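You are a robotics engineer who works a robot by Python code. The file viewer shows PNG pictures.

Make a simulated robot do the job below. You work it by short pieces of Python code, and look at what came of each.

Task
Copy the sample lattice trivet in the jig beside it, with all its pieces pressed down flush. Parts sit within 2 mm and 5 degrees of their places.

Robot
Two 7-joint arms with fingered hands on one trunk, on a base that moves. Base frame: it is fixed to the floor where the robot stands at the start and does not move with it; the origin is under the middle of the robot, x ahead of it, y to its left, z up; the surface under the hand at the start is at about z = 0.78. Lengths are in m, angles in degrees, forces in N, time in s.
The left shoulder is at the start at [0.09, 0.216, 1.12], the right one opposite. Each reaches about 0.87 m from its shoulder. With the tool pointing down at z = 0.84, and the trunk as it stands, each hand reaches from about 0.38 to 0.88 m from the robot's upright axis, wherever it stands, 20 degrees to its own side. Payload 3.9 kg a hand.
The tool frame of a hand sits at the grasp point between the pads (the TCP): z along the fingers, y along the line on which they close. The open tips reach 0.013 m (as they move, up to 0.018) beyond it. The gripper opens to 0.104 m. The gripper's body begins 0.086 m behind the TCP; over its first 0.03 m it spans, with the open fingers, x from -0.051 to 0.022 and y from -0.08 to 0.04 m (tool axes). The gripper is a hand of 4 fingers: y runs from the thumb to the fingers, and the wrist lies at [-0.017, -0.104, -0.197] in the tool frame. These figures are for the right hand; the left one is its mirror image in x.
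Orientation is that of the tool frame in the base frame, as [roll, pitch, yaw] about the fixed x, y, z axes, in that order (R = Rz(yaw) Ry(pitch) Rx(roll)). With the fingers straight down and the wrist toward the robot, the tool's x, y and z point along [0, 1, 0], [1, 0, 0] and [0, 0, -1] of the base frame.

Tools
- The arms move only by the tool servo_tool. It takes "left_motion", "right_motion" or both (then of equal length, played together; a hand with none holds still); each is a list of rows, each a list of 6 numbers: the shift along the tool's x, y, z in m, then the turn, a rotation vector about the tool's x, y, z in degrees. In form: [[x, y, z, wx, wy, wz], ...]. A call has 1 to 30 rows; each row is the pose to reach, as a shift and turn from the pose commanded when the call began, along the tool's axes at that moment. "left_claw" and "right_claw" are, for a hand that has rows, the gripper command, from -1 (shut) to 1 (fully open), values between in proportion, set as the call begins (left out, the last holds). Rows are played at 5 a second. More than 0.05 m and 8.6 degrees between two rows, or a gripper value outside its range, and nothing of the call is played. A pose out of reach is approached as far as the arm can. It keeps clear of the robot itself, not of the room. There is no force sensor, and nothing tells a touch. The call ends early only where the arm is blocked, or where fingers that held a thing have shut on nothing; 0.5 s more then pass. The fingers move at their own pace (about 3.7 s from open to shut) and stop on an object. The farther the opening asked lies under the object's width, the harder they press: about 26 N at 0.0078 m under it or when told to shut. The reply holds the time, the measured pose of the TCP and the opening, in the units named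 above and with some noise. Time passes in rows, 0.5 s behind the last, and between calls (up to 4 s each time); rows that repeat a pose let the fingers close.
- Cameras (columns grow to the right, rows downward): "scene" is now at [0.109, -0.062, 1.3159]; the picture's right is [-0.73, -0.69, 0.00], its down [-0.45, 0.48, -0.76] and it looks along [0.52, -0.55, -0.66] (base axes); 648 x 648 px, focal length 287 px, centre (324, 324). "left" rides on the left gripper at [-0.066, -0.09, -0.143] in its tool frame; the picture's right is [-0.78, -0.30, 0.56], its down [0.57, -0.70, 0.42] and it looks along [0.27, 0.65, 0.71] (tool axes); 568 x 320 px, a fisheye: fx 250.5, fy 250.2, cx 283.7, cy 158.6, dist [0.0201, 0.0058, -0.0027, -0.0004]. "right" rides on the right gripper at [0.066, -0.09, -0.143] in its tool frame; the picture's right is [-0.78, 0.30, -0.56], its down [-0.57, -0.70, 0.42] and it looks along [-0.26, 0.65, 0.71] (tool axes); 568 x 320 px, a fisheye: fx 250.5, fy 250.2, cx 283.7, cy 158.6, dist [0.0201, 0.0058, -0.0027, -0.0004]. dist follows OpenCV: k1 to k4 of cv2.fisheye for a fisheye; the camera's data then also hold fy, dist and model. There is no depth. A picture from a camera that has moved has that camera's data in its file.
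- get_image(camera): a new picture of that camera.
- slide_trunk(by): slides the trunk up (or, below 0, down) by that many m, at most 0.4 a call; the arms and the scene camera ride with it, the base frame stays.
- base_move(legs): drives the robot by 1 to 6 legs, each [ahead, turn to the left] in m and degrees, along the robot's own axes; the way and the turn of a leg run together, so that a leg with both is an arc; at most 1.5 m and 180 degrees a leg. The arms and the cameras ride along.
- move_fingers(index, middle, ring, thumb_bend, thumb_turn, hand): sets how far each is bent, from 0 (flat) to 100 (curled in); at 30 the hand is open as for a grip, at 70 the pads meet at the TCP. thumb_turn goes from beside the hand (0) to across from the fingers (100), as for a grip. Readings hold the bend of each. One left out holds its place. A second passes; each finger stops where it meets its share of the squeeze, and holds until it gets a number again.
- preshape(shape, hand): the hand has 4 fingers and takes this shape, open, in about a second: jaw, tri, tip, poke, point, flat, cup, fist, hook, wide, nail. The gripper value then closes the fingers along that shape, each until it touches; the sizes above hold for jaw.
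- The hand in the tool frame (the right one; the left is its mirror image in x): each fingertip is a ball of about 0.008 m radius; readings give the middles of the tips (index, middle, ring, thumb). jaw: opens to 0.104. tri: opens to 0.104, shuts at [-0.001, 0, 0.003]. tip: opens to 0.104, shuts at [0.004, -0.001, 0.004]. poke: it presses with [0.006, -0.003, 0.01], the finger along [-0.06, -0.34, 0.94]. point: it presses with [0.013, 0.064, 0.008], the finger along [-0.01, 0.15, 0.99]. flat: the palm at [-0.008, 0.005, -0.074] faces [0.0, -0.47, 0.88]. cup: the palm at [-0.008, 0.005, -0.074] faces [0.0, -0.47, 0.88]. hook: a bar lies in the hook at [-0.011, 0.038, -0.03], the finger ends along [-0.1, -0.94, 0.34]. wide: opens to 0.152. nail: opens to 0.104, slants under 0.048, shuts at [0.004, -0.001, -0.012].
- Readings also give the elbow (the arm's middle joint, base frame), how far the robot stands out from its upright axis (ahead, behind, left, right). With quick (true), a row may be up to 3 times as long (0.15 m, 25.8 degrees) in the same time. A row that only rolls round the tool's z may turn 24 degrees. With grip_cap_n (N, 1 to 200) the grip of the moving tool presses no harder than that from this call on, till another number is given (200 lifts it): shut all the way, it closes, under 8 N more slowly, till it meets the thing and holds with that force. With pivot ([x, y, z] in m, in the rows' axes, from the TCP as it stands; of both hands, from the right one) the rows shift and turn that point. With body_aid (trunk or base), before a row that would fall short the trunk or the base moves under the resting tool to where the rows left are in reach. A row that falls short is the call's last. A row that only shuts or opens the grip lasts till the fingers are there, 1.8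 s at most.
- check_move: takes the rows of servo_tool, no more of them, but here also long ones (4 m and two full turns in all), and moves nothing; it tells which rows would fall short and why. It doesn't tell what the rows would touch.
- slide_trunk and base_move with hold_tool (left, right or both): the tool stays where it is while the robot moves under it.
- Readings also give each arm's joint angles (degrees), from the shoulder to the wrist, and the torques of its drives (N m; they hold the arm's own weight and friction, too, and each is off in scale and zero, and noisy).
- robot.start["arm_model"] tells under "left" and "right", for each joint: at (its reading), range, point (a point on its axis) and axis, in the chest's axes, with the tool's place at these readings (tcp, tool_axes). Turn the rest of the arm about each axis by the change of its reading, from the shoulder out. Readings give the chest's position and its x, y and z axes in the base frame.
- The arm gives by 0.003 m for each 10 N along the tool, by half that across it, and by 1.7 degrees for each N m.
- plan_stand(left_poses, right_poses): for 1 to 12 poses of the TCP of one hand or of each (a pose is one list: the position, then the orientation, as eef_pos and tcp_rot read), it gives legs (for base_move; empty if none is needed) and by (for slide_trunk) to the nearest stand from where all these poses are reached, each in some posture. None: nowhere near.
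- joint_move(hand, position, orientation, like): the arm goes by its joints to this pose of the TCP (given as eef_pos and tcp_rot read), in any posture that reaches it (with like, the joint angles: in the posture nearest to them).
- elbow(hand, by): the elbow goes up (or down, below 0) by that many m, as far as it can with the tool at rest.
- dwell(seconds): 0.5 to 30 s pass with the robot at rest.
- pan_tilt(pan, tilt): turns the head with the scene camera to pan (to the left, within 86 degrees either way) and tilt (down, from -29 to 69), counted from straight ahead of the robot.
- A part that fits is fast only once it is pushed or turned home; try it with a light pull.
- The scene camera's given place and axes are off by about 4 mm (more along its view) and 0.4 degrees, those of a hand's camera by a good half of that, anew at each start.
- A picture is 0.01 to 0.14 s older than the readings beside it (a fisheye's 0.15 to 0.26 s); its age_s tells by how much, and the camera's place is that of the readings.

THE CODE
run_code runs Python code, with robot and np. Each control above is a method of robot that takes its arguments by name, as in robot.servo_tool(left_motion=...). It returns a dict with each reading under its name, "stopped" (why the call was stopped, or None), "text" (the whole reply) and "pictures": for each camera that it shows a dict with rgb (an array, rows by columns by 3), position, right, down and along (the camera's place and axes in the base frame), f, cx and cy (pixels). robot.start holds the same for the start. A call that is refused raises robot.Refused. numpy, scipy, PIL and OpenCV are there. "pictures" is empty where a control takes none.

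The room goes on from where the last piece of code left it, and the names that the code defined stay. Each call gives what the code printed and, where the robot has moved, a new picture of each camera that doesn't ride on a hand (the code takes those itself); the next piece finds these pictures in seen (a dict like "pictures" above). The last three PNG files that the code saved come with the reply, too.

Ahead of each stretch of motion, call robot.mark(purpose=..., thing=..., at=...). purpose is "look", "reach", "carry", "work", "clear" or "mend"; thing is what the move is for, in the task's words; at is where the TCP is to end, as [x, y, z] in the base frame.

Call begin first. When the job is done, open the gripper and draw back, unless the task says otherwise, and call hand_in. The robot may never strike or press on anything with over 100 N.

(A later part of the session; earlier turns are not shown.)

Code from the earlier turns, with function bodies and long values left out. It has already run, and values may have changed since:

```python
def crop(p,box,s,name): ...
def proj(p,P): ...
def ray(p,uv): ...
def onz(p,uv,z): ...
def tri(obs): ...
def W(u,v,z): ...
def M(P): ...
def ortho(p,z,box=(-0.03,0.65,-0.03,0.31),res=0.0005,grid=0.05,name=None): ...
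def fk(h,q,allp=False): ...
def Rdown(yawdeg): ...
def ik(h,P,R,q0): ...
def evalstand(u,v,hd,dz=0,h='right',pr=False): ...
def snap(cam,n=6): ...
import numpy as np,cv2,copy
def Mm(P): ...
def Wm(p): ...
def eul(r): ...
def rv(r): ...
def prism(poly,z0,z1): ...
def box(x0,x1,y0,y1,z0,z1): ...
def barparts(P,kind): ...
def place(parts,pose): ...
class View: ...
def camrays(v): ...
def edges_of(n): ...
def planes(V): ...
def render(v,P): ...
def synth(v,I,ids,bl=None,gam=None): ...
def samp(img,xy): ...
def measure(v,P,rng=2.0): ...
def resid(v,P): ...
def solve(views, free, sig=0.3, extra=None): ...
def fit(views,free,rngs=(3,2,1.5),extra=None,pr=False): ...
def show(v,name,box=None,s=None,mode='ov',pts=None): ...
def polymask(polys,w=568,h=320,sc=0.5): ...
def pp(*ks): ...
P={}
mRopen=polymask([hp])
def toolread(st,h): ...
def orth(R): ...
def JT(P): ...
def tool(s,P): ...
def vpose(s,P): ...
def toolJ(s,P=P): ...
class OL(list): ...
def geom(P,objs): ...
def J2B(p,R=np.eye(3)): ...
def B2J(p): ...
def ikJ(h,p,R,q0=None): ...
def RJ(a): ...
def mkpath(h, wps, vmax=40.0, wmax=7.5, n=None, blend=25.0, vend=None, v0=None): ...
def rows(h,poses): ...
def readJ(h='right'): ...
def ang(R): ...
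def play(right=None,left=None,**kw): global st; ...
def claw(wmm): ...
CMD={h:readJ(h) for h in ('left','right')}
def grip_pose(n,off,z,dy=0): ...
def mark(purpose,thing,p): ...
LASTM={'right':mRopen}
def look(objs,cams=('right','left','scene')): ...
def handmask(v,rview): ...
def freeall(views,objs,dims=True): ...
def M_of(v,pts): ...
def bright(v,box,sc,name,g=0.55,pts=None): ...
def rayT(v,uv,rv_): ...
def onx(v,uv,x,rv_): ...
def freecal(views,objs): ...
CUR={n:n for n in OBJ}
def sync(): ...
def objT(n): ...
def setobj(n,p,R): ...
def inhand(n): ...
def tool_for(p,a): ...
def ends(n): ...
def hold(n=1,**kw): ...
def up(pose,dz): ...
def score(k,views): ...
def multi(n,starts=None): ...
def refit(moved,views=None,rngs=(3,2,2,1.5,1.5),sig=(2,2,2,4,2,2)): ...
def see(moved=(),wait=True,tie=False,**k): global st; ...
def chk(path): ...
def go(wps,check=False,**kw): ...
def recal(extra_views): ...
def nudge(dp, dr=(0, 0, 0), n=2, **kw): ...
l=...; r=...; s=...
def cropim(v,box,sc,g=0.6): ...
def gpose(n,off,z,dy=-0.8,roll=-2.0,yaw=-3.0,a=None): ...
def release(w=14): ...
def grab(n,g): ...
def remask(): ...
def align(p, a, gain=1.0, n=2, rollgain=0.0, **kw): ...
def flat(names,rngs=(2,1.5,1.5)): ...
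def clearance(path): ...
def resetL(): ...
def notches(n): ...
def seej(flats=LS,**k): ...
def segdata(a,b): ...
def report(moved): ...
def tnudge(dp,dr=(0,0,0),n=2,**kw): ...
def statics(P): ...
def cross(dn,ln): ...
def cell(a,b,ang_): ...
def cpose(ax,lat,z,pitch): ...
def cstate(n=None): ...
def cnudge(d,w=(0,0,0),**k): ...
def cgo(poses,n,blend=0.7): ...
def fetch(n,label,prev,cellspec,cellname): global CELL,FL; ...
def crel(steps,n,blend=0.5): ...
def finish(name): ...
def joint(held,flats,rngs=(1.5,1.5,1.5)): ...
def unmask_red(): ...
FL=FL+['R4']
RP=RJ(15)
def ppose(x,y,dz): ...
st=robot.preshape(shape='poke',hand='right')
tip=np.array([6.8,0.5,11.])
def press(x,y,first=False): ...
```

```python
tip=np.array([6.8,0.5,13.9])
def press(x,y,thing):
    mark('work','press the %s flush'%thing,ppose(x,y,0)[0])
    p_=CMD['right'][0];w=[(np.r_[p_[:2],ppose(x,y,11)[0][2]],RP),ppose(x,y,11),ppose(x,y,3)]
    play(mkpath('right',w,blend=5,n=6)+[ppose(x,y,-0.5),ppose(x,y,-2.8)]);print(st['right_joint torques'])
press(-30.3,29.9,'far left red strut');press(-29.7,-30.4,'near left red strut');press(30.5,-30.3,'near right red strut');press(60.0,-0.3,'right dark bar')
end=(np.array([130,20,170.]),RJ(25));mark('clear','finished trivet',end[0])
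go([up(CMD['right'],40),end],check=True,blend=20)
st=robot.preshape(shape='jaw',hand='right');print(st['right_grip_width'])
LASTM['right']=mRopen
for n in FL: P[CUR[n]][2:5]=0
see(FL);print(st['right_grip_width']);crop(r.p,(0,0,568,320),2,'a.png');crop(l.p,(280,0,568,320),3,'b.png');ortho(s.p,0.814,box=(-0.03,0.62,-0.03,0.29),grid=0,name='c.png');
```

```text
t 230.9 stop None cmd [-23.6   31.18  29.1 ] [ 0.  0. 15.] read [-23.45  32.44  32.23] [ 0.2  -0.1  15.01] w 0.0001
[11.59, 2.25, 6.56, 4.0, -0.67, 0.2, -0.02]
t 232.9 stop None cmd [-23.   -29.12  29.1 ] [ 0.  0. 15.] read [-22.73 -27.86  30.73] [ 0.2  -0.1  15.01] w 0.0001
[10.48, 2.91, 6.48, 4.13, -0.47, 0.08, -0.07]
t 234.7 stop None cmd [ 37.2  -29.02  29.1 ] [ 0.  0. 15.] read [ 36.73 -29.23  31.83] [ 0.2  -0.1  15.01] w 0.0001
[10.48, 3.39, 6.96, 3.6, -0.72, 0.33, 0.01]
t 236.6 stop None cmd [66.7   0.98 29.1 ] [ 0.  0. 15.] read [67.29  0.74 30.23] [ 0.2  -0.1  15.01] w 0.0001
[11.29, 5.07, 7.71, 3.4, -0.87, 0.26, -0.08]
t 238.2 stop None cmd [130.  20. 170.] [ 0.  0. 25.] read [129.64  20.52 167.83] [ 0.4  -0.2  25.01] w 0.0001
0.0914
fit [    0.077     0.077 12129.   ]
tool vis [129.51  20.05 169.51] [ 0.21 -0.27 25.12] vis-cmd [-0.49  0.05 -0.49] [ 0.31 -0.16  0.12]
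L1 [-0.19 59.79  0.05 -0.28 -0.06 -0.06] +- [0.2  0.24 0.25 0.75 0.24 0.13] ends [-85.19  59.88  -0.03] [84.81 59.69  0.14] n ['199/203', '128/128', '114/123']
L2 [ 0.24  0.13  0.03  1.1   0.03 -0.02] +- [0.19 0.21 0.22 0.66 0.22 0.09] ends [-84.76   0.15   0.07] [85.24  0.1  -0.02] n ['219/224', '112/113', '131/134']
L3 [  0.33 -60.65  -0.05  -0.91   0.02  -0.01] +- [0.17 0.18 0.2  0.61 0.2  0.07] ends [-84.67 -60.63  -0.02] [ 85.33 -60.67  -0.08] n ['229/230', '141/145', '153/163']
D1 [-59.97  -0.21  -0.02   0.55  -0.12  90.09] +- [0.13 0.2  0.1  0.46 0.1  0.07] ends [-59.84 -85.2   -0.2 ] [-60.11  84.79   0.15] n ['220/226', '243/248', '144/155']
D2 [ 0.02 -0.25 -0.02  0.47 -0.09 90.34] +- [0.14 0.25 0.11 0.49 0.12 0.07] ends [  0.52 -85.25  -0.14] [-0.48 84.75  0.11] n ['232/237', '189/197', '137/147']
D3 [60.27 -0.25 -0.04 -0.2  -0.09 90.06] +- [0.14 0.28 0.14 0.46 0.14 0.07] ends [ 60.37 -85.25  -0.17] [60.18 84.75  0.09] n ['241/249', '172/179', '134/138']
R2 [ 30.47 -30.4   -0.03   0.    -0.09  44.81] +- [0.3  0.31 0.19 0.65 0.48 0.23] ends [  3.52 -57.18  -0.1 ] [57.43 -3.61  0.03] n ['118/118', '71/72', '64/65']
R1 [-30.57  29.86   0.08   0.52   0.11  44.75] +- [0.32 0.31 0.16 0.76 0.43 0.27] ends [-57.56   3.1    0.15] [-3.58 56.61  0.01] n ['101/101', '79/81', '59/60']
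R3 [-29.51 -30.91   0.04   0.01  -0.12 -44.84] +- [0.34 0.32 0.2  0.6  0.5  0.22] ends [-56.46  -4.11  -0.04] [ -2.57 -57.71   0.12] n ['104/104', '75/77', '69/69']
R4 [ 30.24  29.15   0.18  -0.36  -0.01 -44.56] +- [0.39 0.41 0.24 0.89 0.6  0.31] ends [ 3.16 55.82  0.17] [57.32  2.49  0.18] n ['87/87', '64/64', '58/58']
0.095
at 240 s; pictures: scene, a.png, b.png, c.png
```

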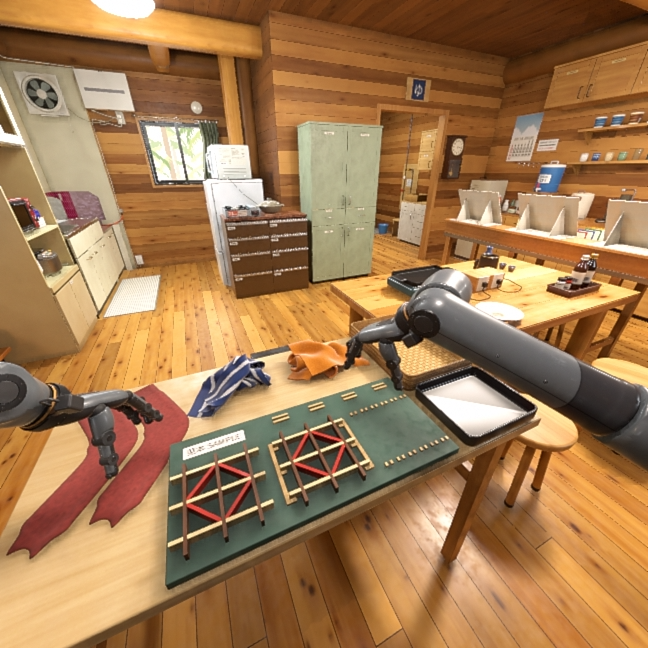

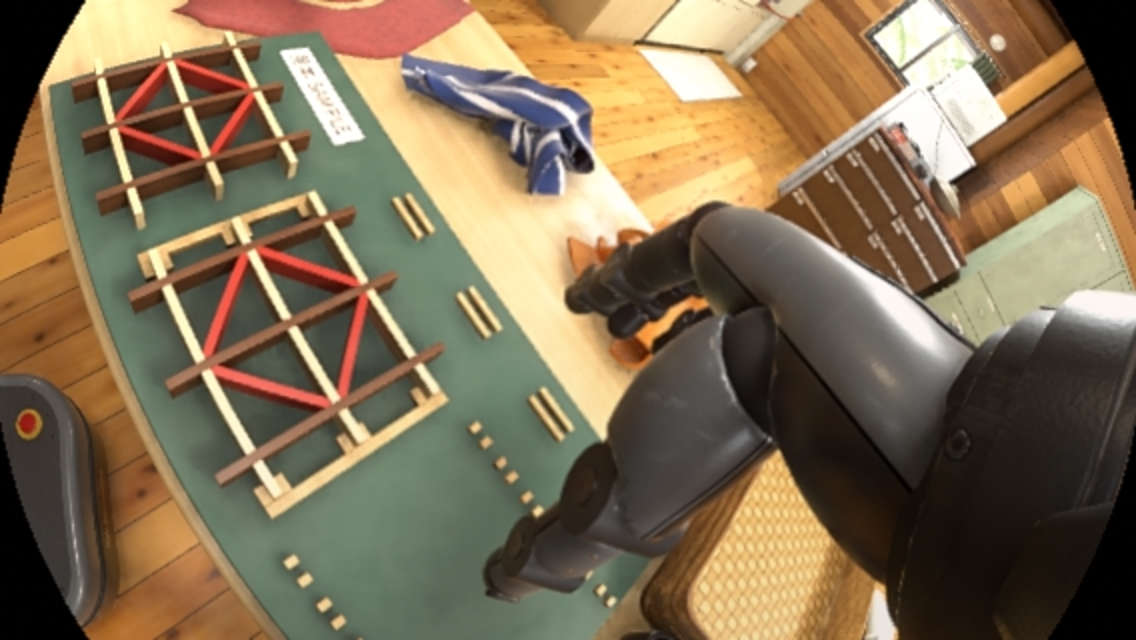

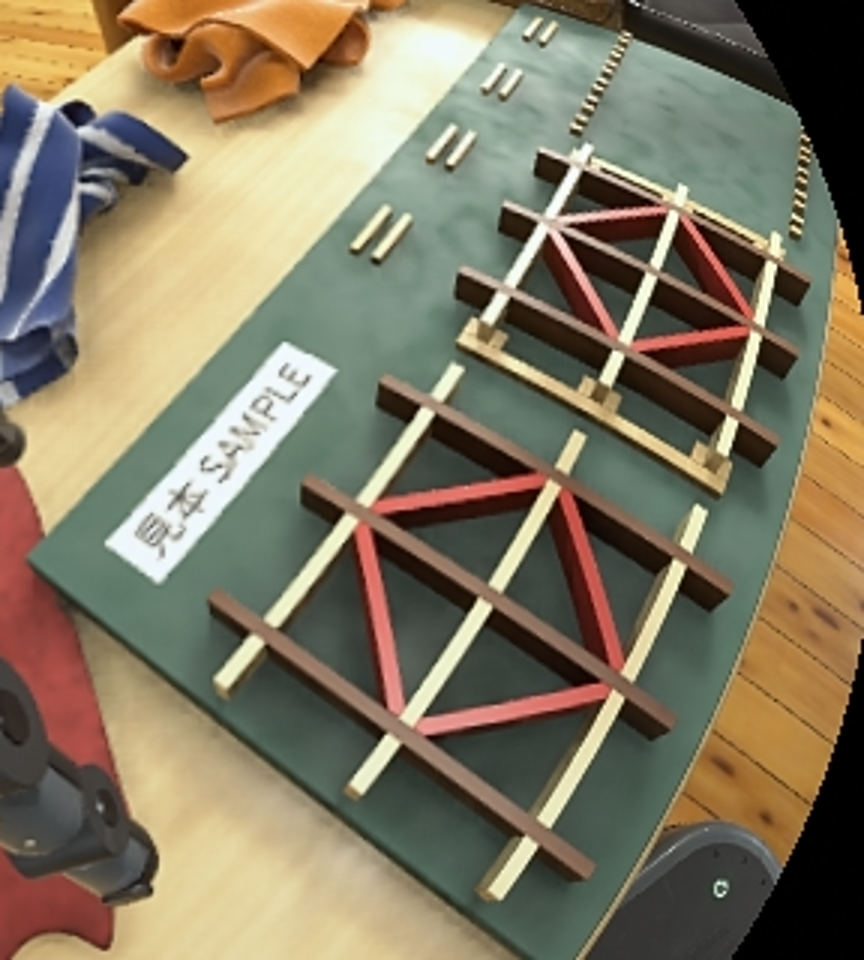

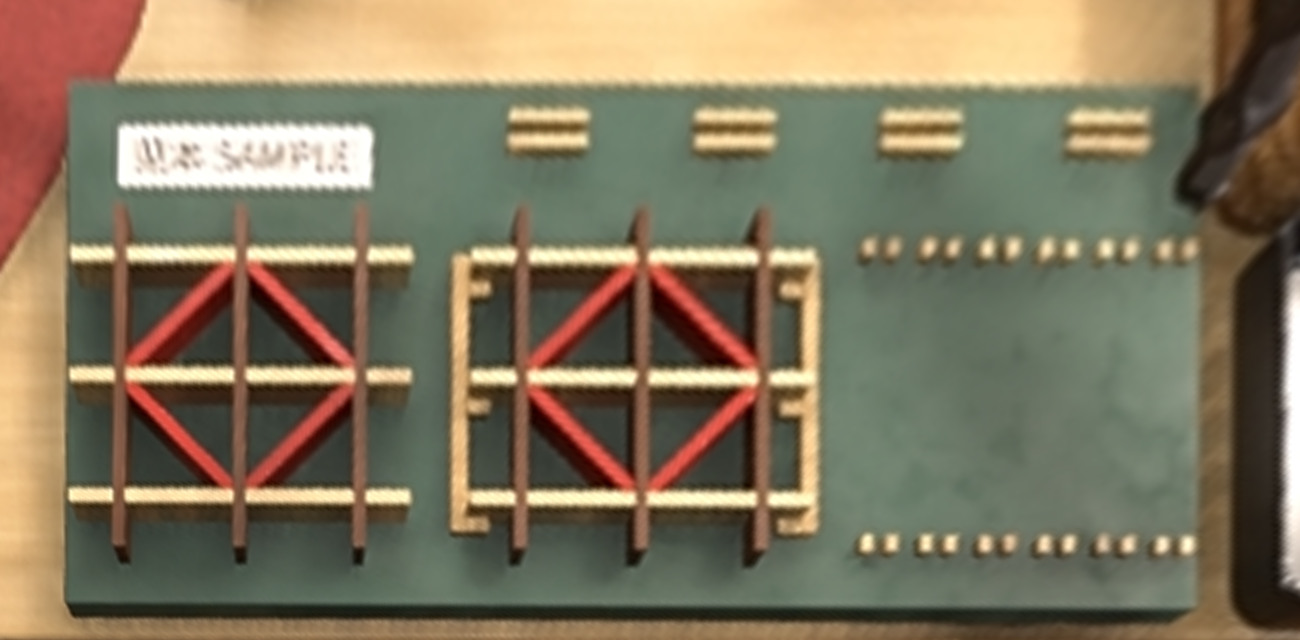

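Request:
hand_in()

```text
Handed in.
```

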